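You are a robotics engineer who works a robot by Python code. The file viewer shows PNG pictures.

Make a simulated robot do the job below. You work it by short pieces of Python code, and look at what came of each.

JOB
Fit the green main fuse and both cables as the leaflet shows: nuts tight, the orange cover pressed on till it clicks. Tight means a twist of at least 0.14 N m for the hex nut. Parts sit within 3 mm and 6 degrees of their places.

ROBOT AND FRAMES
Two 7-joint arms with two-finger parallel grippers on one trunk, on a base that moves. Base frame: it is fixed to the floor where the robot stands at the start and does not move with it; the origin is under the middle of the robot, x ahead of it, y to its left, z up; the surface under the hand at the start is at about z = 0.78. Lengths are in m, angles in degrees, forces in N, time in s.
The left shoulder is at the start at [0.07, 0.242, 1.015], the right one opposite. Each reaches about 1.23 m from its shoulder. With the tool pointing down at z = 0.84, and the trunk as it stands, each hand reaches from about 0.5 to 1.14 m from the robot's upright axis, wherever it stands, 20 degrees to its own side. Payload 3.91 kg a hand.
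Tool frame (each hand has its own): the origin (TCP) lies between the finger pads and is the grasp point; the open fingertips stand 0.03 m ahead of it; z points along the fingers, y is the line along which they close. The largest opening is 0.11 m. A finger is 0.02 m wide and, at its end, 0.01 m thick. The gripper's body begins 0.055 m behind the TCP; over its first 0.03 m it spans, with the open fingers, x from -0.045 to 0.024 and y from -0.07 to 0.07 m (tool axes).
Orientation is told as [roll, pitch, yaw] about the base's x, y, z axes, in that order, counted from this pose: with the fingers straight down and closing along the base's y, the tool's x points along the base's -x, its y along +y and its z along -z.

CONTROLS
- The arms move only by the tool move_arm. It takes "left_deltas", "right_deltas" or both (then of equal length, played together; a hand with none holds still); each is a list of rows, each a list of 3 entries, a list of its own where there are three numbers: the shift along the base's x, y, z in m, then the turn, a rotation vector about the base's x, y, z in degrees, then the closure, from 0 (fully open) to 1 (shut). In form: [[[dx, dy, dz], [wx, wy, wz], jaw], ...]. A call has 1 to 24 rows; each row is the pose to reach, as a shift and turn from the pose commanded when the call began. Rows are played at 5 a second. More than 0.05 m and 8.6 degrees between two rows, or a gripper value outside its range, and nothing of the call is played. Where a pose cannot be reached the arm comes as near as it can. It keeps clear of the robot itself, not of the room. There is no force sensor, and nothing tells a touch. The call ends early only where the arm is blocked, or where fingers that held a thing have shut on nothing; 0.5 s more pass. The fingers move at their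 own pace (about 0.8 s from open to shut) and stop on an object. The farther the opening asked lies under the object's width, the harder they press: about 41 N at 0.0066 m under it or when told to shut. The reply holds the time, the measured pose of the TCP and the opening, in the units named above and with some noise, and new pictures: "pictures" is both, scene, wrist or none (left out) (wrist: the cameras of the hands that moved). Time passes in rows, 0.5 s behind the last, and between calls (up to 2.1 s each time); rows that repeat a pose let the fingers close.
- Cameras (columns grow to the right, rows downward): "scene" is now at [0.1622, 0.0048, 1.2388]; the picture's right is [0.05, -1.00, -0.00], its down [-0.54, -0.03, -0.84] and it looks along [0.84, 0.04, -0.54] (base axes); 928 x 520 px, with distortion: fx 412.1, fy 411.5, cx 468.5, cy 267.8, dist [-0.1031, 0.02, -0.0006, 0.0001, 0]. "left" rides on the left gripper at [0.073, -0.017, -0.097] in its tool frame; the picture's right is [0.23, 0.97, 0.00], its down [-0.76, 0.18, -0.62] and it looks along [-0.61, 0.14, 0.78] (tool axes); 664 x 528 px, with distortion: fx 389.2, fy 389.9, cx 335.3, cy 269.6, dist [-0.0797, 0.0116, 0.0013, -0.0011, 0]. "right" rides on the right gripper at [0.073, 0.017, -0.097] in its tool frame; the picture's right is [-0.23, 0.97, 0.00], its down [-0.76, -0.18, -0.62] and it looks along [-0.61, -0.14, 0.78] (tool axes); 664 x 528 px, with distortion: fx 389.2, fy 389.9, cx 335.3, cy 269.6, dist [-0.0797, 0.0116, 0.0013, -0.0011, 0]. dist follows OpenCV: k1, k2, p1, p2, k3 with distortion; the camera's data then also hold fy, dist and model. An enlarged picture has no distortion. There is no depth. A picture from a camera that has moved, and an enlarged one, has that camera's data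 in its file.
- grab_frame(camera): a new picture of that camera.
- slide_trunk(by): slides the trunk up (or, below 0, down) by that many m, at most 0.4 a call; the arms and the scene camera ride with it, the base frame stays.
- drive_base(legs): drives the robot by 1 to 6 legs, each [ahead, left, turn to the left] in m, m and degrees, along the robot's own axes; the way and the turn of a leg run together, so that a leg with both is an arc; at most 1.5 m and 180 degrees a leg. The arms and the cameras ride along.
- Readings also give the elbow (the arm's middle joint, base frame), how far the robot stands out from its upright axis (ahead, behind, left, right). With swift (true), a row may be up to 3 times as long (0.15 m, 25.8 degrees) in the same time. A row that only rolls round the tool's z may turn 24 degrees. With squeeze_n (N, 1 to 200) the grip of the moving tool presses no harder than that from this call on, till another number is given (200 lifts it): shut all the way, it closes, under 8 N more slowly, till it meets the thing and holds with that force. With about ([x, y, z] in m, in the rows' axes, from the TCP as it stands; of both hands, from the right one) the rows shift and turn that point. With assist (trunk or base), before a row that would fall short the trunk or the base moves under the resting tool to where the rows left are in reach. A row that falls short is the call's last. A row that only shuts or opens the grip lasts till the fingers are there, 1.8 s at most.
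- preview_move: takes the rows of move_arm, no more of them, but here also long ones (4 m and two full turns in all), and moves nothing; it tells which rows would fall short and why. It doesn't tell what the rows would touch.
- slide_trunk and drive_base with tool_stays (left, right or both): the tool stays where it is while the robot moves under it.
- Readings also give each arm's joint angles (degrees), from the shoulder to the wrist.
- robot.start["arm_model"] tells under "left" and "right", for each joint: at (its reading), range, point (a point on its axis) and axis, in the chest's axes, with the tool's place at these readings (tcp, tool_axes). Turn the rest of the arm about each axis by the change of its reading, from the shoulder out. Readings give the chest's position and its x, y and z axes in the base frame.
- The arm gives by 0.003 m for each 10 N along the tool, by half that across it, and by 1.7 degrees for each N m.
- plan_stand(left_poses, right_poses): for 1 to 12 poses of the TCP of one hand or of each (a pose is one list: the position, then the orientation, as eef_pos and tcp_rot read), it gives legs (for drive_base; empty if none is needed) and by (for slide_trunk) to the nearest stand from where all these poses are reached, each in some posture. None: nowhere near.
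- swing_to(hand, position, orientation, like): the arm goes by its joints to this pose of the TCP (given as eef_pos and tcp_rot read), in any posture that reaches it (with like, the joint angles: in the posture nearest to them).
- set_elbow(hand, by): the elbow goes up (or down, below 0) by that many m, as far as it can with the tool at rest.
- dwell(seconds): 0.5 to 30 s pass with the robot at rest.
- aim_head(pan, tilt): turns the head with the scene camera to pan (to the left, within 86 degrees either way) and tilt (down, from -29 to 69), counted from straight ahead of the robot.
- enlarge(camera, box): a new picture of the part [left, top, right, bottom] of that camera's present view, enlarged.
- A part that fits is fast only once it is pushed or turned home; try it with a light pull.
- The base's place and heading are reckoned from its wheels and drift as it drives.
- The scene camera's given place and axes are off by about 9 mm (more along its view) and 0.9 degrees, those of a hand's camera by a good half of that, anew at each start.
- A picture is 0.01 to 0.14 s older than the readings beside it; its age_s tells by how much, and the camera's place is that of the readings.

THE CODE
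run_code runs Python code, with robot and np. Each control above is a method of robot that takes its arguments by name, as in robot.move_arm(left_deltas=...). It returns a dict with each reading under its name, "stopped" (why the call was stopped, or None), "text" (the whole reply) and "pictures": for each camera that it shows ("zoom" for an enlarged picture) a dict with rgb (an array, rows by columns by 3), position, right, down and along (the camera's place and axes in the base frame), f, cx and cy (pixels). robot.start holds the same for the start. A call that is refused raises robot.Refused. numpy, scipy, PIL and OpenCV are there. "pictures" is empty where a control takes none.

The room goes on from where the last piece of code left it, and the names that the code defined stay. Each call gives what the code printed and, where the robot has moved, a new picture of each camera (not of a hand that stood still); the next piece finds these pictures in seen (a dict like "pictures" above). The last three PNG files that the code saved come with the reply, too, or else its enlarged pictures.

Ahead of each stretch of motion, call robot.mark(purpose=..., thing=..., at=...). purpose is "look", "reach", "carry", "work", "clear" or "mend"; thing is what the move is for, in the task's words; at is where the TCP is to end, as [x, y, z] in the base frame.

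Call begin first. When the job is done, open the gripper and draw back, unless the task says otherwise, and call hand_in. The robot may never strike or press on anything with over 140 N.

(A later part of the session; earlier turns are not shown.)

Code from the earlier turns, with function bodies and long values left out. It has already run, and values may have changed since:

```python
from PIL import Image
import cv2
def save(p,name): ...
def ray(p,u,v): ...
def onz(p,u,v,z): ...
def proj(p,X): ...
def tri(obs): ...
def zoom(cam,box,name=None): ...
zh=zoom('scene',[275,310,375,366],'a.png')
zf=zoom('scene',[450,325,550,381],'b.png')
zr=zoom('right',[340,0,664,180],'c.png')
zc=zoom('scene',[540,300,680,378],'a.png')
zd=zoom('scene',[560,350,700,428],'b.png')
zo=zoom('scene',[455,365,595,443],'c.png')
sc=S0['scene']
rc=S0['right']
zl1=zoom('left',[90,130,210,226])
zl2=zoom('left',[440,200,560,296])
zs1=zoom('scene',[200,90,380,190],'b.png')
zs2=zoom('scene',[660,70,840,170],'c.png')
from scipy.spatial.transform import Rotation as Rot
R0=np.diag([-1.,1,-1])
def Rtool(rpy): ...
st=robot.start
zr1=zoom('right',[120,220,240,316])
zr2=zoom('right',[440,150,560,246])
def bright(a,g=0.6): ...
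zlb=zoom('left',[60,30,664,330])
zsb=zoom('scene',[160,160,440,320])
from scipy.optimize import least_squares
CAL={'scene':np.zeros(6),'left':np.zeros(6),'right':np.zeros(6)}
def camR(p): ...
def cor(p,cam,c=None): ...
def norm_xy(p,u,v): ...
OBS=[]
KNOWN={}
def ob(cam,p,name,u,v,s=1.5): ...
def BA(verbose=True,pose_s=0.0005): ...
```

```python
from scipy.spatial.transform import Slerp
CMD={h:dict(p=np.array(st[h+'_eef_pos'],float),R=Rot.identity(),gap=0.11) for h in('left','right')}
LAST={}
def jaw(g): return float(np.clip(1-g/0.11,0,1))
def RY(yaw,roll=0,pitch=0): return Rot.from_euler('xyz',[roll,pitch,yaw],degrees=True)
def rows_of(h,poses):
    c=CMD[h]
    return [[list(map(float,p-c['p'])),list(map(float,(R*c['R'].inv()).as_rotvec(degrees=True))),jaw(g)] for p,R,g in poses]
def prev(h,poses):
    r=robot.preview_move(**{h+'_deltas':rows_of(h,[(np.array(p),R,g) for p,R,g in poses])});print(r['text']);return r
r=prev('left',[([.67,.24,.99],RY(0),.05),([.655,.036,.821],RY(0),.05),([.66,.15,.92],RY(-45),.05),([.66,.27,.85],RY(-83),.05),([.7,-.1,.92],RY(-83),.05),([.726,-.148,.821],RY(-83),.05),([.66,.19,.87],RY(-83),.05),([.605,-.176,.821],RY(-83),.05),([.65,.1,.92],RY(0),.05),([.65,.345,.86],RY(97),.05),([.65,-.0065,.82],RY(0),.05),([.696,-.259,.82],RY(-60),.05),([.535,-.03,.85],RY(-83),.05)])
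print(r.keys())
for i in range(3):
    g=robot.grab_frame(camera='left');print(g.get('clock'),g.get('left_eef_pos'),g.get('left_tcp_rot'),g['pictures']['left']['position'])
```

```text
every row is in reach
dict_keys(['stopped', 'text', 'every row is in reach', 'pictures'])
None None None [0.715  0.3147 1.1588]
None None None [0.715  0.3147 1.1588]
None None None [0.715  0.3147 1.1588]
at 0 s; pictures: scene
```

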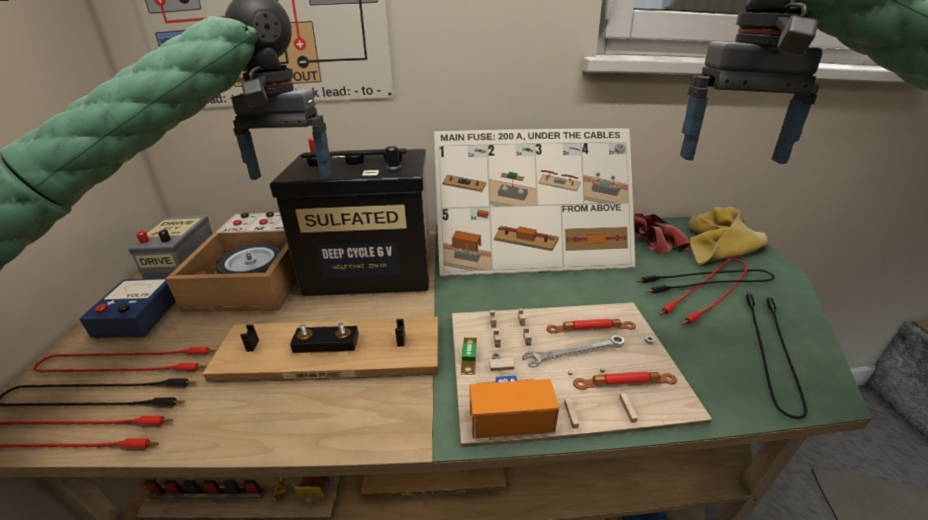

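```python
def plan(h,wps,step=0.03,astep=8.0,ease=True,blend=0.0):
    c=CMD[h];P=[c['p']];Rr=[c['R']];G=[c['gap']]
    for p,R,g in wps:
        P.append(P[-1] if p is None else np.array(p,float));Rr.append(Rr[-1] if R is None else R);G.append(G[-1] if g is None else g)
    L=[max(np.linalg.norm(P[i+1]-P[i])/step,np.degrees((Rr[i+1]*Rr[i].inv()).magnitude())/astep,1e-3) for i in range(len(wps))]
    T=np.r_[0,np.cumsum(L)];sl=Slerp(T,Rot.concatenate(Rr))
    n=int(np.ceil(T[-1]-1e-6))
    if ease and n>=3:
        w=np.ones(n+1);w[0]=w[-1]=.5
    else: w=np.ones(max(n,1))
    ts=np.clip(np.cumsum(w)/w.sum()*T[-1],0,T[-1]);P=np.array(P)
    pos=lambda t:np.array([np.interp(t,T,P[:,k]) for k in range(3)])
    out=[]
    for t in ts:
        b=min(blend,t,T[-1]-t)
        p=np.mean([pos(t+b*s) for s in np.linspace(-1,1,9)],0)
        out.append((p,sl(t),float(np.interp(t,T,G))))
    return out
def play(h,poses,pictures='none',quiet=False,**kw):
    global LAST
    n=len(poses);k=int(np.ceil(n/24));sz=int(np.ceil(n/k))
    for i in range(0,n,sz):
        ch=poses[i:i+sz]
        a={h+'_deltas':rows_of(h,ch)}
        r=robot.move_arm(**a,**kw);LAST=r
        if r['stopped']:
            print('STOPPED',r['text']);
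            CMD[h].update(p=np.array(r[h+'_eef_pos']),R=Rot.from_euler('xyz',r[h+'_tcp_rot'],degrees=True));return r
        CMD[h].update(p=ch[-1][0].copy(),R=ch[-1][1],gap=ch[-1][2])
    if not quiet: status(h,r)
    return r
def status(h,r):
    e=(np.array(r[h+'_eef_pos'])-CMD[h]['p'])*1000
    er=(Rot.from_euler('xyz',r[h+'_tcp_rot'],degrees=True)*CMD[h]['R'].inv()).as_rotvec(degrees=True)
    print('t',r['clock'],'pos',r[h+'_eef_pos'],'rot',r[h+'_tcp_rot'],'gap',r[h+'_finger_gap'],'err mm',e.round(1),'deg',er.round(2),'q',r[h+'_joint angles'])
def go(h,wps,step=0.03,astep=8.0,blend=0.0,**kw): return play(h,plan(h,wps,step,astep,blend=blend),**kw)
def frame(cam): return robot.grab_frame(camera=cam)['pictures'][cam]
def zat(cam,X,half,name=None,g=1.0):
    f=frame(cam);u,v=proj(cor(f,cam),X);H,W=f['rgb'].shape[:2];hv=half*H/W
    u=np.clip(u,half,W-half);v=np.clip(v,hv,H-hv)
    p=zoom(cam,[int(u-half),int(v-hv),int(u+half),int(v+hv)])
    if name: Image.fromarray(bright(p['rgb'],g)).save(name)
    return p
robot.mark(purpose='reach',thing='green main fuse',at=[0.655,0.036,0.821])
r=go('left',[([.735,.31,1.058],RY(0),.095),([.67,.25,.97],RY(0),.07)],blend=1)
print(r['text'])
A_l=frame('left');A_s=frame('scene')
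A_h=zat('left',[.661,.27,.825],100,'a.png')
```

```text
t 2.8 pos [0.6686, 0.2511, 0.9714] rot [0.2, -0.1, 0.0] gap 0.07 err mm [-1.4  1.1  1.4] deg [ 0.2 -0.1  0. ] q [96.4, 55.5, -80.0, 117.1, 99.6, -101.8, 62.8]
clock: 2.8
left_eef_pos: [0.6686, 0.2511, 0.9714]
left_tcp_rot: [0.2, -0.1, 0.0]
left_finger_gap: 0.07
left_joint angles: [96.4, 55.5, -80.0, 117.1, 99.6, -101.8, 62.8]
left_elbow: [0.4053, 0.6703, 1.0585]
right_eef_pos: [0.6809, -0.2957, 1.1284]
right_tcp_rot: [0.0, 0.1, 0.0]
right_finger_gap: 0.1098
right_joint angles: [102.3, 53.9, -70.3, 107.4, -73.2, 115.3, -121.5]
right_elbow: [0.4053, -0.6579, 1.1005]
left joints allow a turn about the tool's z of: [230.0, -110.0]
trunk travel left (down, up): [-0.46, 0.48]
robot x, y, heading: [0.0045, 0.0004, -0.0]
stands out: [0.744, 0.27, 0.753, 0.752]
chest position: [0.0087, -0.0, 1.0134]
chest axes: [[1.0, 0.0, -0.0089], [0.0, 1.0, 0.0001], [0.0089, -0.0001, 1.0]]
head pan, tilt: [2.8, 31.9]
at 3 s; pictures: scene, left, a.png
```

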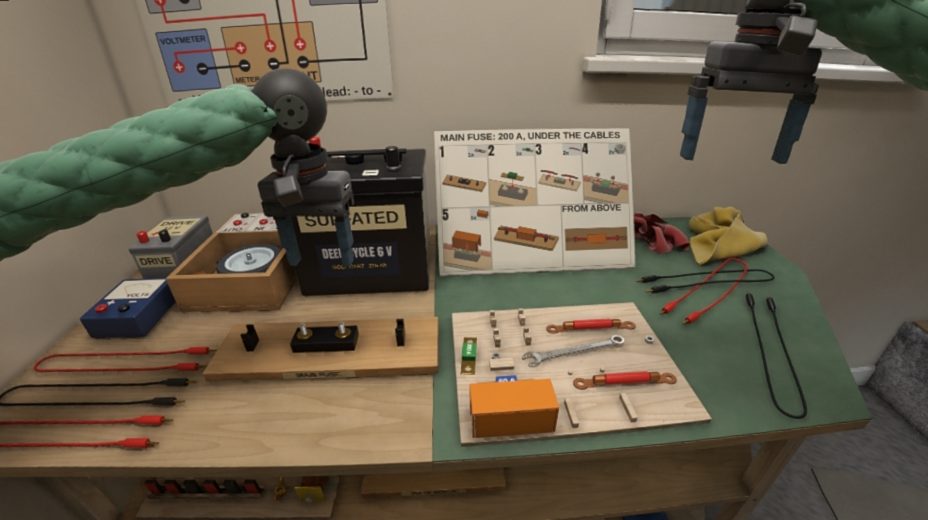

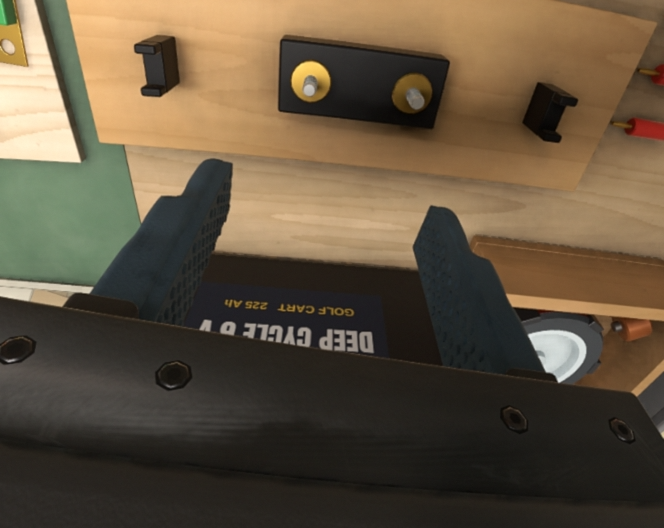

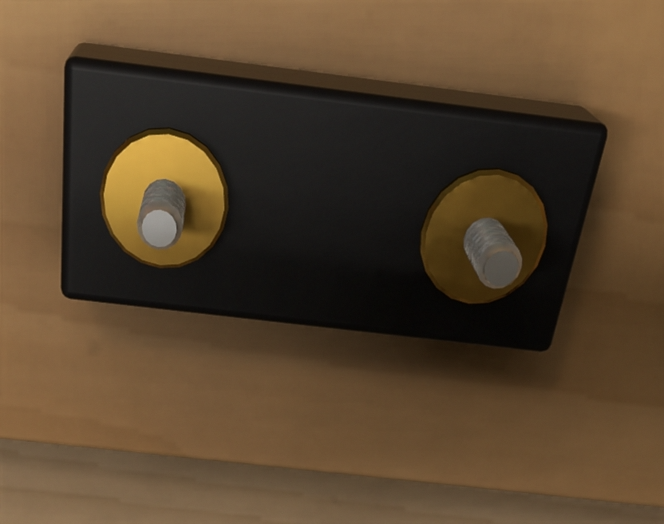

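```python
print(A_s['position'],A_s['along'],A_l['position'],A_l['age_s'])
A_r=r
A_sR=zoom('left',[110,25,210,105]);A_sL=zoom('left',[500,70,600,150])
Image.fromarray(bright(np.hstack([A_sR['rgb'],A_sL['rgb']]),.7)).save('a.png')
A_ssR=zoom('scene',[360,310,440,355]);A_ssL=zoom('scene',[210,315,290,360])
Image.fromarray(bright(np.vstack([A_ssR['rgb'],A_ssL['rgb']]),.7)).save('b.png')
A_f=zoom('scene',[260,205,380,272]);A_lf=zoom('left',[190,140,470,270])
im=np.zeros((1042,928,3),np.uint8);im[:518]=A_f['rgb'];im[518:,:664]=A_lf['rgb'];Image.fromarray(bright(im,.6)).save('c.png')
```

```text
[0.1614 0.0047 1.2385] [ 0.8435  0.0409 -0.5356] [0.5962 0.2341 1.069 ] 0.107
at 3 s; pictures: a.png, b.png, c.png
```

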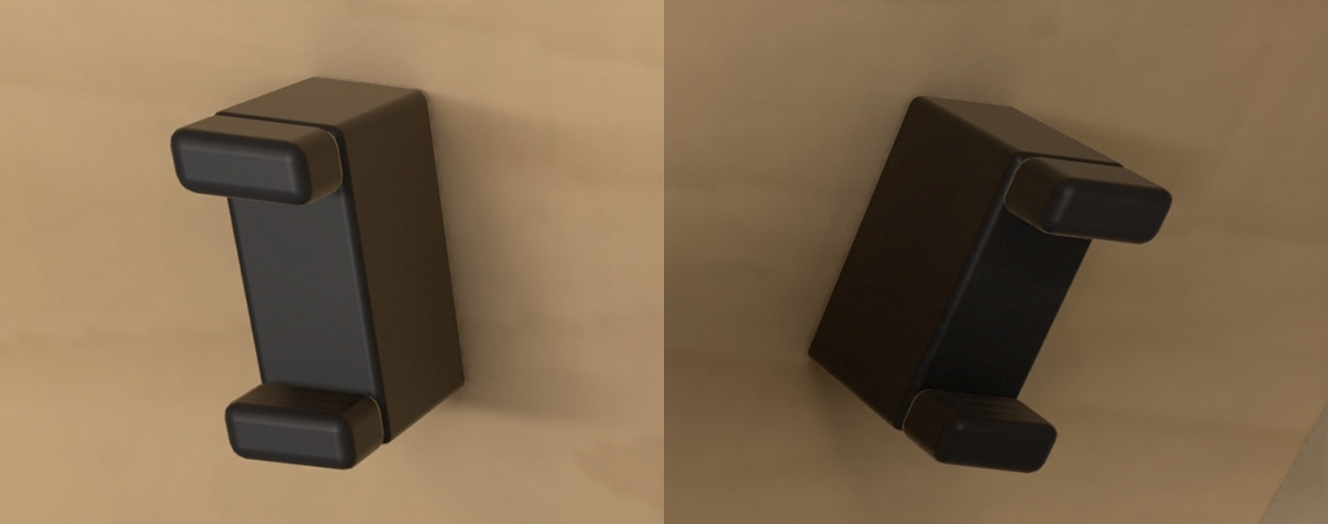

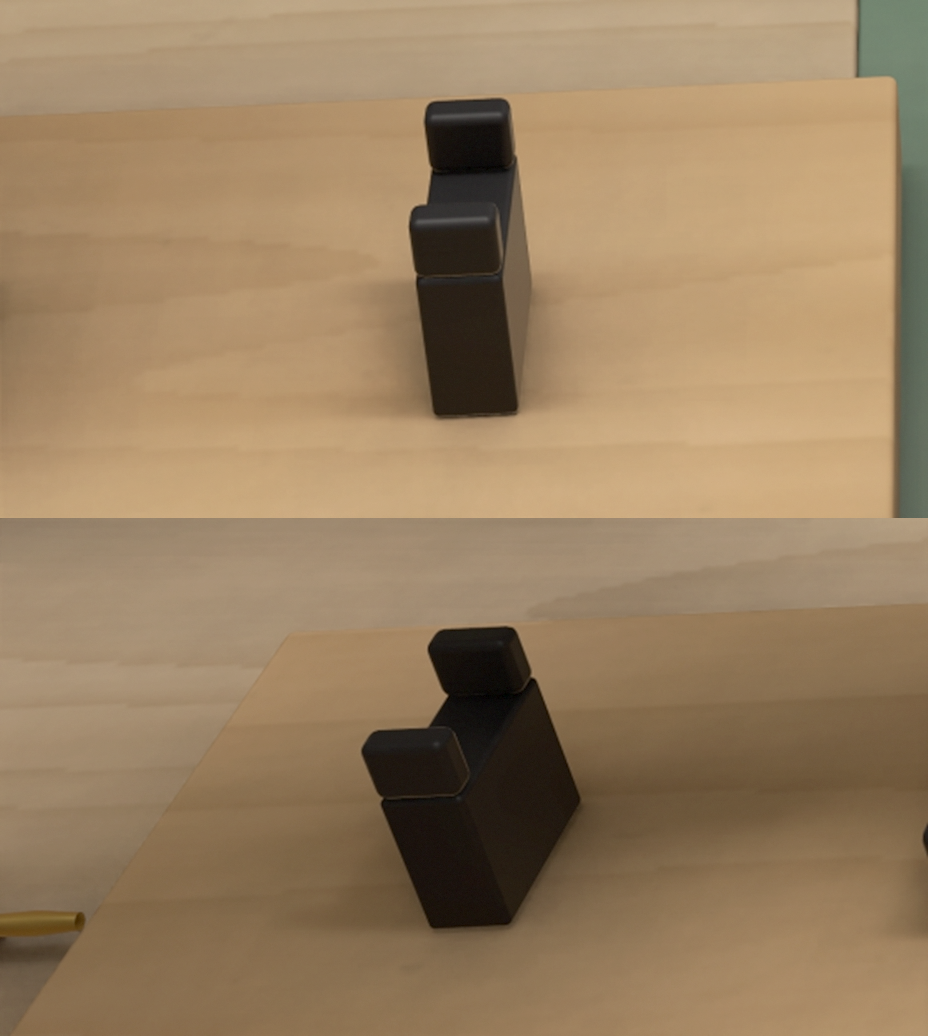

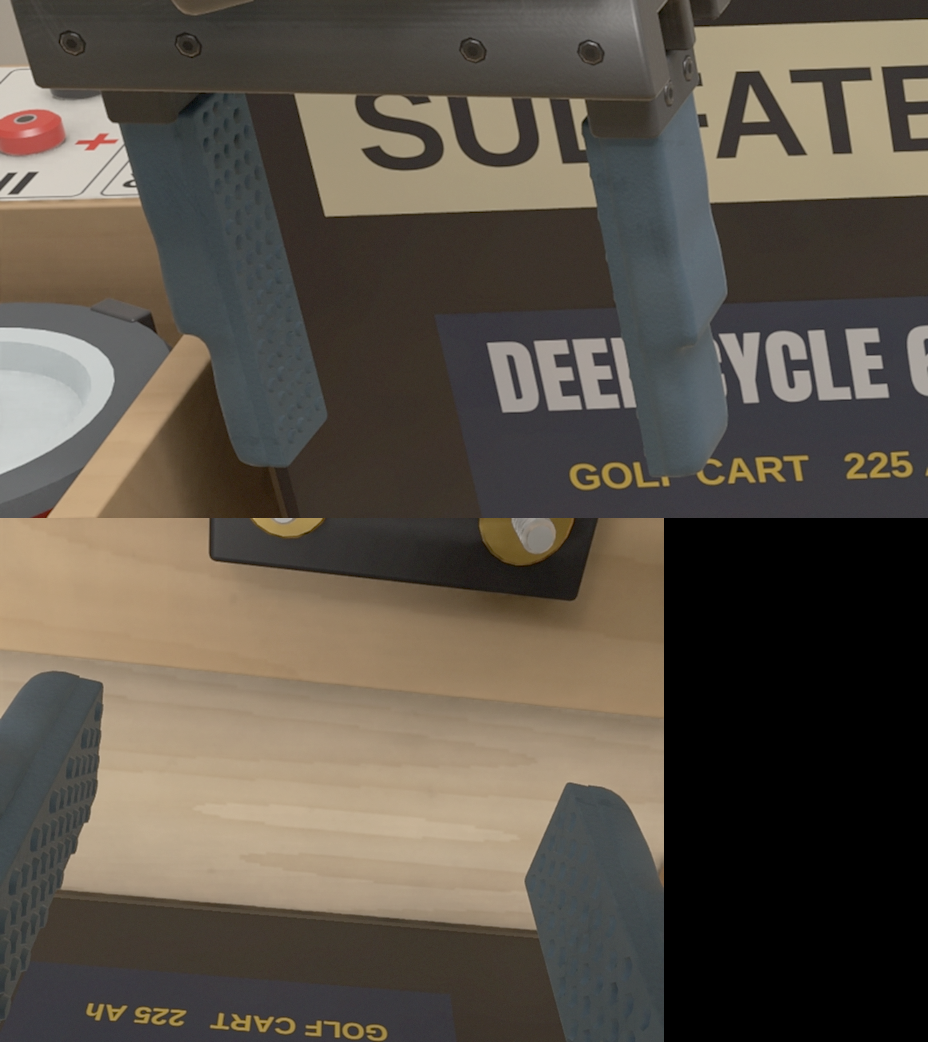

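```python
def tips(tag,r,h='left'):
    P=np.array(r[h+'_eef_pos']);R=Rtool(r[h+'_tcp_rot']);g=r[h+'_finger_gap']/2
    for sx,x in (('+',.01),('-',-.01)):
        for sy,y in (('+',g),('-',-g)): KNOWN[tag+sx+sy]=P+R@[x,y,.03]
tips('A',A_r)
ob('scene',A_f,'A-+',328,418,2);ob('scene',A_f,'A++',286,468,2);ob('scene',A_f,'A+-',648,478,2)
ob('left',A_lf,'A+-',103.5,682-518,2);ob('left',A_lf,'A++',569,782-518,2);ob('left',A_lf,'A-+',524.5,881-518,2)
ob('left',A_lf,'dc_bl',452,993-518)
for n,a,b in [('sR',(158.5,228),(615,118)),('sL',(500,269),(260,134)),('pR',(164,198),(634,204)),('pL',(484,237),(285,220))]:
    ob('left',A_h,n,*a);ob('scene',zh,n,*b)
for n,p,a,q,b in [('sadRn',A_sR,(236,165),A_ssR,(454,209)),('sadRf',A_sR,(288,436),A_ssR,(468,105)),('sadLn',A_sL,(1112-664,210),A_ssL,(408,736-518)),('sadLf',A_sL,(998-664,446),A_ssL,(473,634-518))]:
    ob('left',p,n,*a,3);ob('scene',q,n,*b,3)
PT=BA()
r=go('left',[([.657,.09,.92],RY(0.5),.05),([.655,.036,.885],RY(0.7),.04)],blend=1)
B_r=r;B_l=frame('left')
B_f=zat('left',[.655,.02,.79],130,'a.png')
```

```text
scene [ 0.94 -0.7   0.19] [-0.9 -9.7  8.8] +- [0.3  0.18 0.06] [2.4 3.  0.8]
left [-0.3  -0.04  0.1 ] [ 1.8 -0.1  5.9] +- [0.39 0.27 0.18] [0.8 1.  0.6]
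right [ 0.24 -0.    0.1 ] [ 6.  -3.   8.1] +- [0.44 0.3  0.21] [0.9 1.2 0.8]
l++  [('l', 0.4, 0.1), ('s', 0.4, -0.6)]
l+-  [('l', 0.2, 0.4), ('s', -0.8, -0.3)]
l-+  [('l', -0.2, 0.5), ('s', 0.7, -0.7)]
l--  [('l', 0.5, 0.5)]
r++  [('r', -0.1, -0.3), ('s', 1.5, -0.2)]
r+-  [('r', -0.1, -0.3), ('s', -0.2, -0.0)]
r-+  [('r', -0.1, 0.3)]
r--  [('r', 0.4, 0.3), ('s', -0.8, -0.3)]
A++  [('s', 0.2, 0.4), ('l', -0.3, -1.0)]
A+-  [('s', -0.5, 0.2), ('l', 0.4, -0.6)]
A-+  [('s', 0.3, -0.1), ('l', -0.4, -0.4)]
A--  []
sul_tl [0.8058 0.3447 0.9667] [('l', 0.3, -0.1), ('s', 0.3, -0.1)]
sul_bl [0.8059 0.3448 0.9218] [('l', 0.4, -0.1), ('s', 0.3, -0.1)]
dc_tl [0.8091 0.325  0.8933] [('l', -0.4, 0.2), ('s', -0.3, 0.1)]
dc_bl [0.8089 0.326  0.8242] [('l', 1.6, -0.7), ('s', -0.2, 0.4), ('l', -0.6, 0.4)]
dc_tr [0.8272 0.1778 0.8929] [('l', -0.7, 0.5), ('s', -0.6, 0.6)]
dc_br [0.8269 0.1767 0.8249] [('l', 1.8, -1.1), ('s', 1.1, -0.9)]
shaft [0.8457 0.4898 0.8514] [('l', 1.0, 0.0), ('s', 0.5, 0.0)]
box_tr [0.7572 0.3989 0.8588] [('l', 0.4, -0.0), ('s', 0.3, -0.0)]
nut2 [ 0.6963 -0.2595  0.7925] [('r', -0.1, -0.0), ('s', -0.0, -0.0)]
c1R [ 0.7362 -0.2367  0.7891] [('r', -0.2, -0.1), ('s', -0.1, -0.0)]
c1L [ 0.7212 -0.1018  0.789 ] [('r', 0.3, 0.2), ('s', 0.1, 0.1)]
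ring [ 0.6896 -0.2037  0.7955] [('r', 0.1, 0.1), ('s', 0.1, 0.0)]
traycorner [ 0.8057 -0.2634  0.7859] [('r', -0.3, -0.1), ('s', -0.1, -0.1)]
leaf_br [ 0.9402 -0.3056  0.7834] [('r', -0.6, -0.3), ('s', -1.2, -0.9)]
red_in [0.9729 0.518  0.8658] [('l', -0.7, 0.1), ('s', -0.3, 0.0)]
blk_in [1.0091 0.5201 0.8687] [('l', -0.6, 0.1), ('s', -0.3, 0.0)]
sR [0.6565 0.2365 0.8413] [('l', 0.0, -0.0), ('s', 0.0, -0.0)]
sL [0.6496 0.2967 0.8412] [('l', 0.2, -0.0), ('s', 0.1, -0.0)]
pR [0.6561 0.2364 0.8221] [('l', -0.1, 0.0), ('s', -0.1, 0.0)]
pL [0.6492 0.2966 0.8221] [('l', -0.0, 0.0), ('s', -0.0, 0.0)]
sadRn [0.6557 0.1453 0.8346] [('l', -0.3, 0.2), ('s', -0.4, 0.3)]
sadRf [0.6784 0.148  0.8343] [('l', -0.3, 0.2), ('s', -0.4, 0.4)]
sadLn [0.6273 0.3848 0.8348] [('l', -0.0, -0.0), ('s', -0.0, -0.0)]
sadLf [0.65   0.3875 0.8346] [('l', 0.0, 0.0), ('s', 0.0, 0.0)]
t 5.9 pos [0.6531, 0.035, 0.8858] rot [0.1, -0.2, 0.5] gap 0.039 err mm [-1.9 -1.   0.8] deg [ 0.1 -0.2 -0.2] q [92.3, 35.1, -84.9, 116.5, 93.9, -94.8, 82.1]
at 6 s; pictures: scene, left, a.png
```

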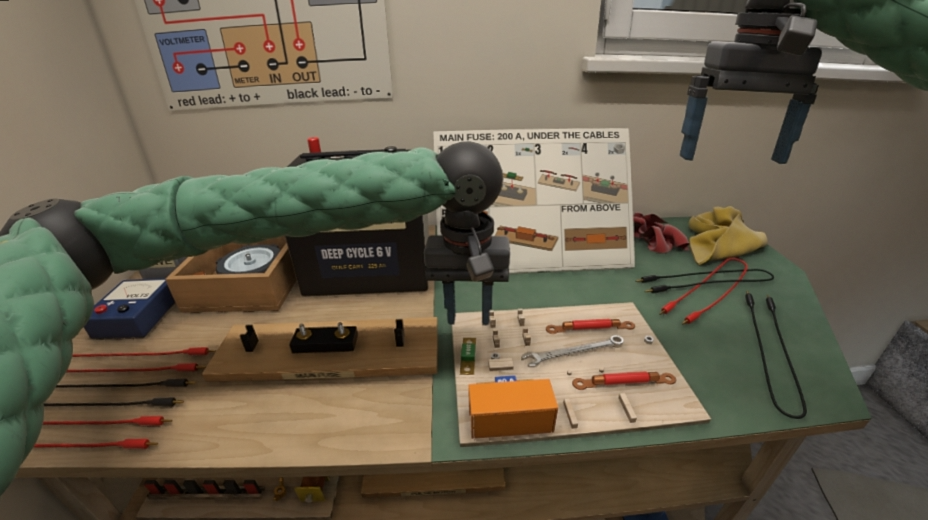

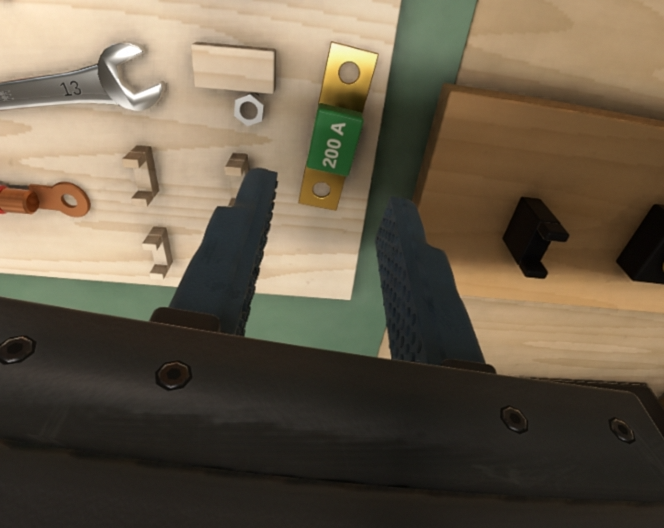

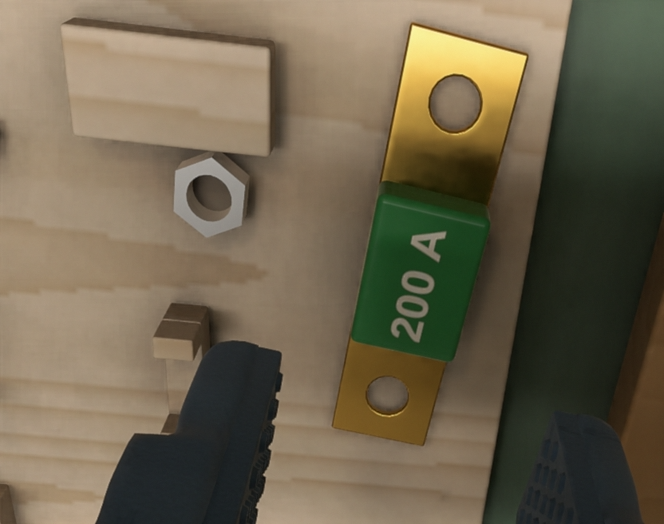

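```python
print(B_r['text'])
B_zh=zoom('scene',[275,310,375,366],'a.png')
print({k:B_zh[k] for k in('position','right','along','age_s')})
print([proj(cor(B_zh,'scene'),PT[n]) for n in('sL','sR')])
for n,a,b in [('fh_far',(387.5,395.5),(190,152)),('fh_near',(455.5,103.5),(173,399)),('nut1',(209,197.5),(427,278)),('f_c1',(412,24),(236,452)),('f_c2',(527,56),(104,449)),('f_c3',(333,427),(254,116)),('f_c4',(425,445),(134,113))]:
    ob('left',B_f,n,*a);ob('scene',zf,n,*b)
B_c=zoom('left',[0,150,130,250]);B_s=zoom('left',[490,190,600,285])
Image.fromarray(bright(np.hstack([B_c['rgb'],B_s['rgb']]),.7)).save('b.png')
B_sf=zoom('scene',[420,275,520,331],'c.png')
PT=BA(False)
for n in('fh_far','fh_near','nut1','f_c1','f_c2','f_c3','f_c4'):print(n,PT[n])
```

```text
clock: 5.9
left_eef_pos: [0.6531, 0.035, 0.8858]
left_tcp_rot: [0.1, -0.2, 0.5]
left_finger_gap: 0.039
left_joint angles: [92.3, 35.1, -84.9, 116.5, 93.9, -94.8, 82.1]
left_elbow: [0.5324, 0.5218, 1.0373]
right_eef_pos: [0.6801, -0.2979, 1.13]
right_tcp_rot: [0.0, 0.1, 0.0]
right_finger_gap: 0.1098
right_joint angles: [102.3, 53.9, -70.3, 107.5, -73.2, 115.3, -121.4]
right_elbow: [0.405, -0.6564, 1.1029]
left joints allow a turn about the tool's z of: [250.0, -90.0]
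trunk travel left (down, up): [-0.46, 0.48]
robot x, y, heading: [0.0045, 0.0004, -0.0]
stands out: [0.744, 0.27, 0.602, 0.753]
chest position: [0.0087, -0.0017, 1.0141]
chest axes: [[1.0, 0.0, -0.0096], [0.0, 1.0, 0.0016], [0.0096, -0.0016, 1.0]]
head pan, tilt: [2.8, 31.9]
{'position': array([0.1623, 0.0029, 1.2389]), 'right': array([ 0.0481, -0.9988, -0.002 ]), 'along': array([ 0.8431,  0.0417, -0.5361]), 'age_s': 0.136}
[array([253.9533, 136.2562]), array([608.0355, 119.8623])]
scene [ 0.8 -0.8  0.2] [  0.5 -11.1   8.5] +- [0.26 0.13 0.06] [1.6 2.6 0.6]
left [-0.3   0.06  0.13] [ 1.6 -0.   5.9] +- [0.38 0.23 0.18] [0.7 1.  0.6]
right [ 0.26 -0.05  0.07] [ 6.1 -3.   8.2] +- [0.44 0.3  0.21] [0.9 1.2 0.8]
fh_far [0.6787 0.0364 0.7921]
fh_near [0.6188 0.036  0.7918]
nut1 [ 0.6442 -0.0056  0.7964]
f_c1 [0.6086 0.0253 0.7906]
f_c2 [0.6087 0.0466 0.7901]
f_c3 [0.6896 0.0257 0.7915]
f_c4 [0.6892 0.0473 0.7917]
at 6 s; pictures: a.png, b.png, c.png
```

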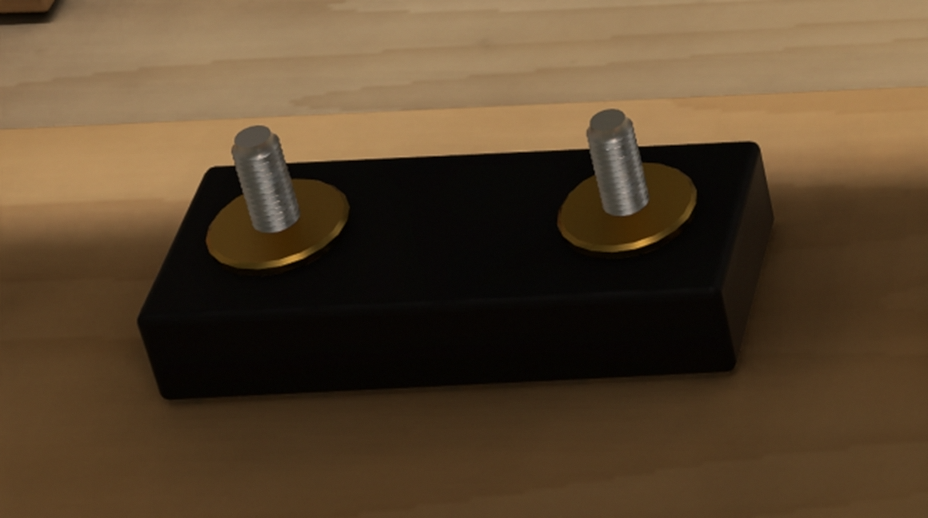

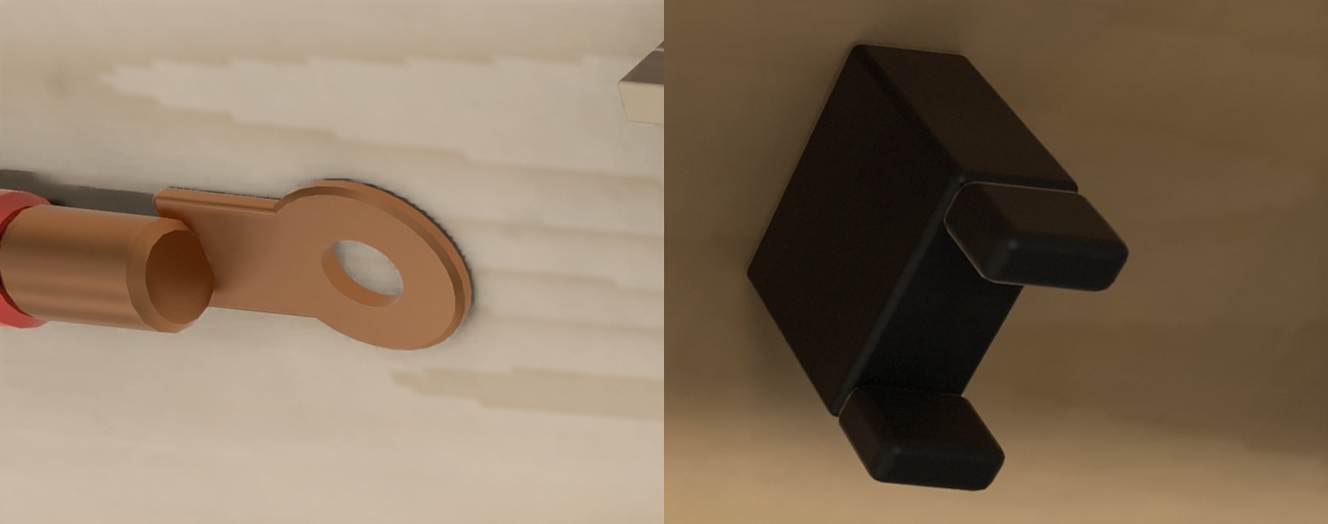

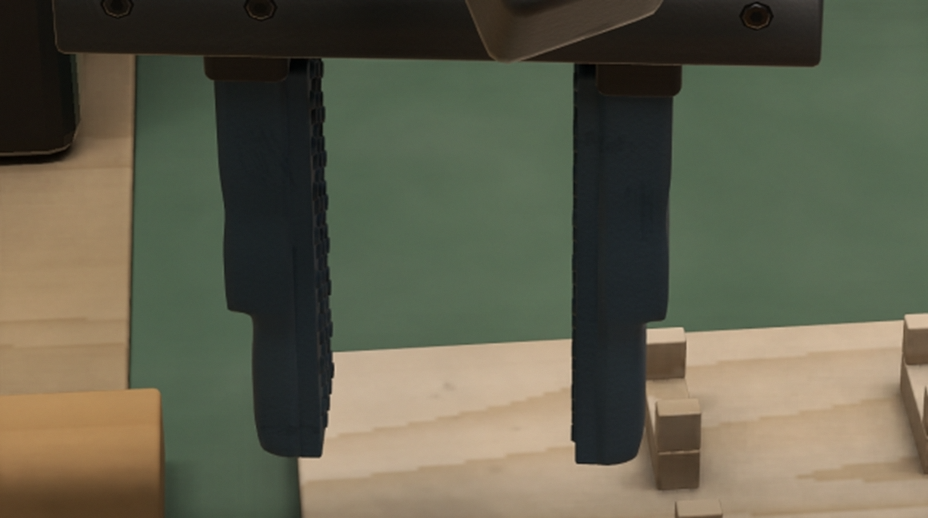

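```python
TIP={}
def tips(tag,r,h='left'):
    P=np.array(r[h+'_eef_pos']);R=Rtool(r[h+'_tcp_rot']);g=r[h+'_finger_gap']/2
    for sx,x in (('+',1),('-',-1)):
        for sy,y in (('+',1),('-',-1)): TIP[tag+sx+sy]=(P,R,g,x,y)
tips('l',st);tips('r',st,'right');tips('A',A_r);tips('B',B_r)
FP=np.zeros(3);CONS=[]
def BA(verbose=True,pose_s=0.0003,show=()):
    global FP
    cnt={}
    for o in OBS: cnt[o['name']]=cnt.get(o['name'],0)+1
    names=[n for n in cnt if n not in TIP and cnt[n]>=2];ix={n:j for j,n in enumerate(names)}
    use=[o for o in OBS if o['name'] in TIP or o['name'] in names]
    cams=['scene','left','right']
    x0=np.concatenate([CAL[c] for c in cams]+[FP]+[tri([(cor(o['p'],o['cam']),o['u'],o['v']) for o in OBS if o['name']==n])[0] for n in names])
    def res(x,raw=False):
        out=[];Rs={c:Rot.from_rotvec(x[6*i:6*i+3]).as_matrix() for i,c in enumerate(cams)};fp=x[18:21]
        pt=lambda n:x[21+3*ix[n]:24+3*ix[n]]
        for o in use:
            i=cams.index(o['cam']);n=o['name']
            if n in TIP:
                P,R,g,sx,sy=TIP[n];X=P+R@[sx*(.01+fp[0]),sy*(g+fp[1]),.03+fp[2]]
            else: X=pt(n)
            c=Rs[o['cam']].T@(o['M'].T@(X-o['o'])-x[6*i+3:6*i+6])
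            e=c[:2]/c[2]-o['xy']
            sg=np.hypot(o['s']/o['p']['f'],pose_s/c[2])
            out.append(e*c[2]*1000 if raw else e/sg)
        if raw: return out
        for i,c in enumerate(cams):
            k=1 if c=='scene' else .55
            out.append(x[6*i:6*i+3]/(np.radians(.8)*k));out.append(x[6*i+3:6*i+6]/(np.array([.007,.007,.011])*k))
        out.append(fp/np.array([.001,.001,.0005]))
        for f in CONS: out.append(np.atleast_1d(f(pt)))
        return np.concatenate(out)
    s=least_squares(res,x0,loss='soft_l1',f_scale=2,x_scale=0.001)
    cov=np.linalg.inv(s.jac.T@s.jac);sd=np.sqrt(np.diag(cov))
    for i,c in enumerate(cams):
        CAL[c]=s.x[6*i:6*i+6];print(c,np.degrees(CAL[c][:3]).round(2),(CAL[c][3:]*1000).round(1),'+-',np.degrees(sd[6*i:6*i+3]).round(2),(sd[6*i+3:6*i+6]*1000).round(1))
    FP=s.x[18:21];print('finger',FP*1000)
    PT={n:s.x[21+3*j:24+3*j] for j,n in enumerate(names)}
    rr=res(s.x,True)
    for n in (list(TIP)+names if verbose else show):
        l=[(o['cam'][0],*[float(a) for a in e.round(1)]) for o,e in zip(use,rr) if o['name']==n]
        if l: print(n,PT.get(n,''),(sd[21+3*ix[n]:24+3*ix[n]]*1000).round(1) if n in ix else '',l)
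    return PT
ob('left',B_c,'c1L',362,273,2);ob('left',B_s,'sadRn',1062-664,265,4);ob('left',B_s,'sadRf',937-664,470,4)
ob('scene',B_sf,'B++',321,458,2);ob('scene',B_sf,'B+-',576,464,2)
ob('scene',B_zh,'sL',253,136.5);ob('scene',B_zh,'sR',607.5,120)
ob('left',B_f,'B+-',281.5,350,2);ob('left',B_f,'B++',556,411,2)
CONS.append(lambda pt:(np.linalg.norm(pt('sL')-pt('sR'))-np.linalg.norm(pt('fh_far')-pt('fh_near')))/.0001)
CONS.append(lambda pt:np.array([pt('sL')[2]-pt('sR')[2],pt('nut1')[2]-pt('nut2')[2],pt('fh_far')[2]-pt('fh_near')[2],pt('c1L')[2]-pt('c1R')[2],pt('sadRn')[2]-pt('sadLn')[2],pt('sadRf')[2]-pt('sadLf')[2]])/.0001)
PT=BA()
```

```text
scene [ 0.55 -0.92  0.23] [  2.1 -13.4   7.2] +- [0.17 0.09 0.04] [1.1 1.8 0.5]
left [0.09 0.13 0.21] [1.4 1.4 4.3] +- [0.26 0.15 0.09] [0.5 0.8 0.6]
right [0.87 0.05 0.02] [ 5.9 -1.2  6.5] +- [0.2  0.18 0.16] [0.6 0.7 0.8]
finger [-0.1594  0.8728 -0.019 ]
l++   [('l', 0.3, 0.0), ('s', 0.1, -0.6)]
l+-   [('l', 0.0, 0.4), ('s', 0.0, -0.4)]
l-+   [('l', 0.1, 0.1), ('s', 0.3, -0.7)]
l--   [('l', 0.3, 0.0)]
r++   [('r', -0.0, -0.0), ('s', -0.3, -0.1)]
r+-   [('r', 0.0, -0.1), ('s', -0.1, -0.0)]
r-+   [('r', -0.0, 0.1)]
r--   [('r', 0.1, 0.2), ('s', -0.4, -0.3)]
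A++   [('s', -0.1, 0.3), ('l', -0.0, -1.0)]
A+-   [('s', 0.4, 0.0), ('l', -0.1, -0.7)]
A-+   [('s', -0.2, -0.1), ('l', 0.1, -0.7)]
B++   [('s', 0.1, 0.1), ('l', -0.4, 0.3)]
B+-   [('s', 0.1, 0.1), ('l', -0.0, 0.8)]
sul_tl [0.8054 0.3451 0.9664] [1.2 0.8 1.4] [('l', 0.4, -0.1), ('s', 0.4, -0.2)]
sul_bl [0.8051 0.3452 0.9215] [1.3 0.9 1.5] [('l', 0.5, -0.2), ('s', 0.4, -0.2)]
dc_tl [0.808  0.3253 0.893 ] [1.4 0.9 1.5] [('l', -0.3, 0.1), ('s', -0.2, 0.1)]
dc_bl [0.8074 0.3264 0.8242] [1.7 0.9 1.7] [('l', 1.7, -0.3), ('s', -0.1, -0.1), ('l', -0.4, 0.0)]
dc_tr [0.8258 0.1776 0.8927] [1.3 0.8 1.4] [('l', -0.4, 0.3), ('s', -0.3, 0.4)]
dc_br [0.825  0.1767 0.8244] [1.8 1.1 1.9] [('l', 2.2, -1.2), ('s', 1.2, -1.0)]
shaft [0.8446 0.4914 0.8505] [2.3 2.  2.1] [('l', 1.0, -0.0), ('s', 0.5, 0.0)]
box_tr [0.7555 0.3995 0.8588] [1.3 1.1 1.5] [('l', 0.3, -0.0), ('s', 0.2, -0.0)]
nut2 [ 0.6916 -0.2583  0.7954] [1.1 0.8 1.2] [('r', 0.1, -0.2), ('s', 0.1, -0.2)]
c1R [ 0.7313 -0.2356  0.7916] [1.4 0.8 1.4] [('r', -0.0, -0.2), ('s', 0.0, -0.2)]
c1L [ 0.7162 -0.1014  0.7916] [1.  0.6 1.3] [('r', -0.0, 0.1), ('s', 0.1, 0.1), ('l', 0.0, -0.0)]
ring [ 0.685  -0.203   0.7981] [1.3 0.7 1.6] [('r', 0.1, 0.0), ('s', 0.0, 0.0)]
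traycorner [ 0.8009 -0.2621  0.7873] [2.  1.  2.1] [('r', -0.1, -0.1), ('s', -0.1, -0.0)]
leaf_br [ 0.9349 -0.3039  0.7836] [6.3 2.5 6.5] [('r', -0.5, -0.3), ('s', -1.0, -0.7)]
red_in [0.9731 0.5204 0.8638] [4.8 3.3 3.2] [('l', -0.3, 0.0), ('s', -0.2, 0.0)]
blk_in [1.0096 0.5225 0.8664] [5.8 3.8 3.6] [('l', -0.1, 0.0), ('s', -0.0, 0.0)]
sR [0.6555 0.2367 0.8411] [0.7 0.4 0.8] [('l', 0.3, -0.0), ('s', -0.0, -0.0), ('s', 0.0, -0.0)]
sL [0.6485 0.2972 0.8411] [0.7 0.4 0.8] [('l', 0.1, -0.1), ('s', 0.1, -0.0), ('s', 0.2, -0.1)]
pR [0.655  0.2365 0.8219] [0.8 0.4 1. ] [('l', 0.0, -0.0), ('s', 0.0, -0.0)]
pL [0.648  0.2972 0.8218] [0.8 0.6 1. ] [('l', -0.1, 0.0), ('s', -0.1, 0.0)]
sadRn [0.6544 0.1449 0.8347] [0.6 0.4 0.8] [('l', -0.2, -0.0), ('s', -0.2, 0.3), ('l', -0.0, 0.3)]
sadRf [0.6774 0.1475 0.8341] [0.6 0.4 0.8] [('l', -0.2, 0.1), ('s', -0.1, 0.3), ('l', 0.1, 0.1)]
sadLn [0.6261 0.3861 0.8347] [0.8 0.7 0.8] [('l', -0.2, -0.0), ('s', -0.3, 0.0)]
sadLf [0.6491 0.389  0.8341] [0.8 0.7 0.8] [('l', -0.2, 0.0), ('s', -0.2, 0.1)]
fh_far [0.679  0.0364 0.791 ] [0.7 0.4 1. ] [('l', 0.1, 0.2), ('s', 0.1, -0.2)]
fh_near [0.6181 0.0359 0.791 ] [0.6 0.3 1. ] [('l', 0.0, -0.0), ('s', 0.0, 0.3)]
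nut1 [ 0.644  -0.006   0.7954] [0.7 0.3 1.1] [('l', 0.0, 0.1), ('s', 0.0, 0.1)]
f_c1 [0.6078 0.0251 0.7905] [0.6 0.3 1. ] [('l', -0.1, -0.0), ('s', -0.1, -0.0)]
f_c2 [0.6079 0.0466 0.79  ] [0.6 0.4 1. ] [('l', 0.1, 0.0), ('s', 0.1, 0.0)]
f_c3 [0.6901 0.0256 0.7899] [1.4 0.4 1.7] [('l', -0.2, -0.0), ('s', -0.1, -0.0)]
f_c4 [0.6897 0.0474 0.7901] [1.4 0.4 1.7] [('l', -0.1, -0.0), ('s', -0.0, -0.0)]
at 6 s; pictures: none, as the robot has not moved
```

```python
for r_,p in((st,zl1),(A_r,A_lf),(A_r,A_h),(A_r,A_l),(B_r,B_f),(B_r,B_c),(B_r,B_l),(B_r,seen['left'] if 'left' in seen else B_l)):
    P=np.array(r_['left_eef_pos']);R=Rtool(r_['left_tcp_rot'])
    print(R.T@(p['position']-P),R.T@p['right'],R.T@p['along'],p['age_s'])
```

```text
[ 0.0728 -0.0171 -0.0976] [ 0.228   0.9736 -0.0022] [-0.6067  0.1439  0.7818] 0.13
[ 0.0722 -0.0167 -0.0978] [ 0.2275  0.9738 -0.0013] [-0.6086  0.1433  0.7805] 0.107
[ 0.0722 -0.0167 -0.0978] [ 0.2275  0.9738 -0.0013] [-0.6086  0.1433  0.7805] 0.107
[ 0.0722 -0.0167 -0.0978] [ 0.2275  0.9738 -0.0013] [-0.6086  0.1433  0.7805] 0.107
[ 0.0735 -0.0165 -0.0982] [0.2265 0.974  0.    ] [-0.6067  0.141   0.7823] 0.125
[ 0.0735 -0.0165 -0.0982] [0.2265 0.974  0.    ] [-0.6067  0.141   0.7823] 0.125
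[ 0.0735 -0.0165 -0.0982] [0.2265 0.974  0.    ] [-0.6067  0.141   0.7823] 0.125
[ 0.0735 -0.0165 -0.0982] [0.2265 0.974  0.    ] [-0.6067  0.141   0.7823] 0.125
at 6 s; pictures: none, as the robot has not moved
```

```python
MP={'left':np.array([.073,-.017,-.0973]),'right':np.array([.073,.017,-.0973])}
def mountR(h):
    d=-MP[h].copy();d[2]=0;d/=np.linalg.norm(d);al=d*np.sqrt(1-.7819**2)+np.array([0,0,.7819])
    ri=np.cross(al,[0,0,1.]);ri/=np.linalg.norm(ri)
    return np.array([ri,np.cross(al,ri),al]).T
print(mountR('left').T)
def tool(p,h='left'):
    R=camR(p)@mountR(h).T
    return np.array(p['position'])-R@MP[h],R
def rpy(R): return Rot.from_matrix(R@R0).as_euler('xyz',degrees=True)
def tips(tag,p,gap,h='left'):
    P,R=tool(p,h)
    for sx,x in (('+',1),('-',-1)):
        for sy,y in (('+',1),('-',-1)): TIP[tag+sx+sy]=(P,R,gap/2,x,y)
tips('l',zl1,.1099);tips('r',zr1,.1098,'right');tips('A',A_lf,.07);tips('B',B_f,.039)
for p in(zl1,A_lf,B_f): P,R=tool(p);print(P,rpy(R))
PT=BA()
```

```text
[[ 0.2268  0.9739 -0.    ]
 [-0.7615  0.1773 -0.6234]
 [-0.6072  0.1414  0.7819]]
[0.7878 0.3317 1.0614] [ 0.0264  0.119  -0.0273]
[0.6695 0.2517 0.9721] [ 0.303  -0.2119  0.0408]
[0.6525 0.0355 0.8866] [ 0.0908 -0.1665  0.4803]
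scene [ 0.9  -0.69  0.35] [ -0.4 -10.    5.6] +- [0.17 0.09 0.04] [1.1 1.8 0.5]
left [-0.05 -0.11  0.23] [2.3 1.7 3.8] +- [0.25 0.15 0.09] [0.5 0.8 0.6]
right [0.47 0.12 0.19] [ 3.8 -3.7  4.6] +- [0.19 0.18 0.16] [0.6 0.7 0.8]
finger [-0.155   0.8982 -0.0341]
l++   [('l', 0.3, -0.2), ('s', -0.0, 0.4)]
l+-   [('l', -0.0, 0.3), ('s', 0.1, 0.6)]
l-+   [('l', 0.1, -0.2), ('s', 0.0, 0.4)]
l--   [('l', 0.3, -0.1)]
r++   [('r', -0.1, -0.1), ('s', 0.5, 0.3)]
r+-   [('r', -0.0, 0.0), ('s', 0.2, 0.2)]
r-+   [('r', -0.1, -0.1)]
r--   [('r', 0.2, 0.2), ('s', -0.2, -0.0)]
A++   [('s', -0.1, -0.2), ('l', -0.1, -0.3)]
A+-   [('s', 0.5, -0.5), ('l', -0.0, 0.2)]
A-+   [('s', -0.2, -0.5), ('l', 0.1, -0.0)]
B++   [('s', -0.2, 0.0), ('l', -0.1, -0.3)]
B+-   [('s', -0.1, -0.1), ('l', 0.0, 0.3)]
sul_tl [0.8055 0.345  0.968 ] [1.2 0.8 1.4] [('l', 0.2, -0.1), ('s', 0.2, -0.1)]
sul_bl [0.8054 0.345  0.9231] [1.3 0.9 1.5] [('l', 0.3, -0.1), ('s', 0.2, -0.1)]
dc_tl [0.8084 0.3251 0.8946] [1.4 0.9 1.5] [('l', -0.6, 0.2), ('s', -0.4, 0.2)]
dc_bl [0.8079 0.326  0.8258] [1.7 0.9 1.7] [('l', 1.4, -0.5), ('s', -0.2, 0.2), ('l', -0.4, 0.2)]
dc_tr [0.8262 0.1774 0.894 ] [1.3 0.8 1.4] [('l', -0.7, 0.5), ('s', -0.5, 0.6)]
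dc_br [0.8254 0.1764 0.8259] [1.7 1.  1.8] [('l', 1.9, -1.1), ('s', 1.0, -0.9)]
shaft [0.8449 0.49   0.8532] [2.3 1.9 2.1] [('l', 1.0, -0.0), ('s', 0.5, 0.0)]
box_tr [0.7563 0.3993 0.8604] [1.3 1.1 1.5] [('l', 0.2, -0.0), ('s', 0.2, -0.0)]
nut2 [ 0.6916 -0.2592  0.795 ] [1.1 0.8 1.1] [('r', 0.2, -0.3), ('s', 0.1, -0.2)]
c1R [ 0.7313 -0.2366  0.7917] [1.4 0.8 1.3] [('r', 0.0, -0.3), ('s', 0.1, -0.3)]
c1L [ 0.7168 -0.102   0.7917] [1.  0.6 1.3] [('r', 0.1, 0.4), ('s', 0.2, -0.1), ('l', 0.1, -0.1)]
ring [ 0.6851 -0.2037  0.7976] [1.3 0.7 1.5] [('r', 0.2, 0.1), ('s', 0.1, 0.1)]
traycorner [ 0.8011 -0.2634  0.7878] [2.  1.  2.1] [('r', -0.3, -0.1), ('s', -0.1, -0.1)]
leaf_br [ 0.9351 -0.3055  0.7852] [6.3 2.5 6.5] [('r', -0.7, -0.4), ('s', -1.3, -1.0)]
red_in [0.9714 0.5173 0.8681] [4.7 3.2 3.1] [('l', -0.6, 0.1), ('s', -0.3, 0.0)]
blk_in [1.0071 0.519  0.8711] [5.7 3.7 3.5] [('l', -0.5, 0.1), ('s', -0.2, 0.0)]
sR [0.6559 0.2369 0.8418] [0.7 0.4 0.8] [('l', 0.2, -0.0), ('s', 0.0, -0.0), ('s', 0.1, -0.0)]
sL [0.6491 0.2975 0.8418] [0.7 0.4 0.8] [('l', 0.2, -0.1), ('s', 0.1, -0.0), ('s', 0.1, -0.0)]
pR [0.6554 0.2367 0.8227] [0.8 0.4 1. ] [('l', 0.0, -0.0), ('s', 0.0, -0.0)]
pL [0.6486 0.2974 0.8227] [0.8 0.5 1. ] [('l', -0.0, 0.0), ('s', -0.0, 0.0)]
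sadRn [0.6547 0.1451 0.8353] [0.6 0.4 0.8] [('l', -0.1, -0.0), ('s', -0.1, 0.2), ('l', 0.0, 0.2)]
sadRf [0.6776 0.1476 0.8349] [0.6 0.4 0.8] [('l', -0.2, 0.1), ('s', -0.0, 0.2), ('l', 0.2, 0.1)]
sadLn [0.6269 0.3863 0.8353] [0.8 0.7 0.8] [('l', -0.1, 0.0), ('s', -0.2, 0.1)]
sadLf [0.6499 0.3891 0.8349] [0.8 0.7 0.8] [('l', -0.1, 0.1), ('s', -0.1, 0.2)]
fh_far [0.6796 0.0366 0.791 ] [0.7 0.4 1. ] [('l', 0.1, 0.0), ('s', 0.1, -0.1)]
fh_near [0.6186 0.0363 0.791 ] [0.6 0.3 1. ] [('l', -0.0, 0.0), ('s', -0.0, 0.1)]
nut1 [ 0.6446 -0.0058  0.795 ] [0.7 0.3 1.1] [('l', 0.0, 0.1), ('s', 0.0, 0.1)]
f_c1 [0.6082 0.0255 0.7901] [0.6 0.3 1. ] [('l', -0.1, -0.0), ('s', -0.1, -0.0)]
f_c2 [0.6083 0.0471 0.7897] [0.6 0.4 1. ] [('l', 0.0, 0.0), ('s', 0.0, 0.0)]
f_c3 [0.6909 0.0258 0.7899] [1.4 0.4 1.7] [('l', -0.3, -0.0), ('s', -0.2, -0.0)]
f_c4 [0.6904 0.0476 0.7903] [1.4 0.4 1.7] [('l', -0.2, -0.1), ('s', -0.1, -0.0)]
at 6 s; pictures: none, as the robot has not moved
```

```python
def meas(h='left'):
    f=frame(h);P,R=tool(f,h)
    P2=np.array(LAST[h+'_eef_pos']);R2=Rot.from_euler('xyz',LAST[h+'_tcp_rot'],degrees=True)
    Rm=Rot.concatenate([Rot.from_matrix(R@R0),R2]).mean();Pm=(P+P2)/2
    off=Pm-CMD[h]['p'];ro=Rm*CMD[h]['R'].inv()
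    print('cam-derived',P,rpy(R).round(2),'reading',P2,LAST[h+'_tcp_rot'],'off mm',(off*1000).round(1),'deg',ro.as_rotvec(degrees=True).round(2))
    return Pm,Rm,off,ro
Pm,Rm,off,ro=meas()
tg=np.array([.6491,.0364,.8218])
r=go('left',[(tg-off,RY(0.5,-0.1,0.15),.036)],step=.02)
Pm,Rm,off,ro=meas()
C0=zat('left',[.645,.036,.793],110,'a.png',.7)
C0s=zat('scene',[.649,.036,.80],40,'b.png',.7)
```

```text
cam-derived [0.6525 0.0355 0.8866] [ 0.09 -0.17  0.48] reading [0.6531 0.035  0.8858] [0.1, -0.2, 0.5] off mm [-2.2 -0.8  1.2] deg [ 0.1  -0.18 -0.21]
t 7.4 pos [0.6479, 0.0382, 0.8228] rot [0.2, -0.1, 0.5] gap 0.0361 err mm [-3.4  1.   2.2] deg [ 0.3  -0.25 -0.  ] q [88.5, 35.6, -87.9, 117.5, 88.9, -91.6, 82.4]
cam-derived [0.6494 0.0366 0.8212] [0.17 0.01 0.53] reading [0.6479 0.0382 0.8228] [0.2, -0.1, 0.5] off mm [-2.6  0.2  1.4] deg [ 0.29 -0.19  0.02]
at 7 s; pictures: scene, left, a.png, b.png
```

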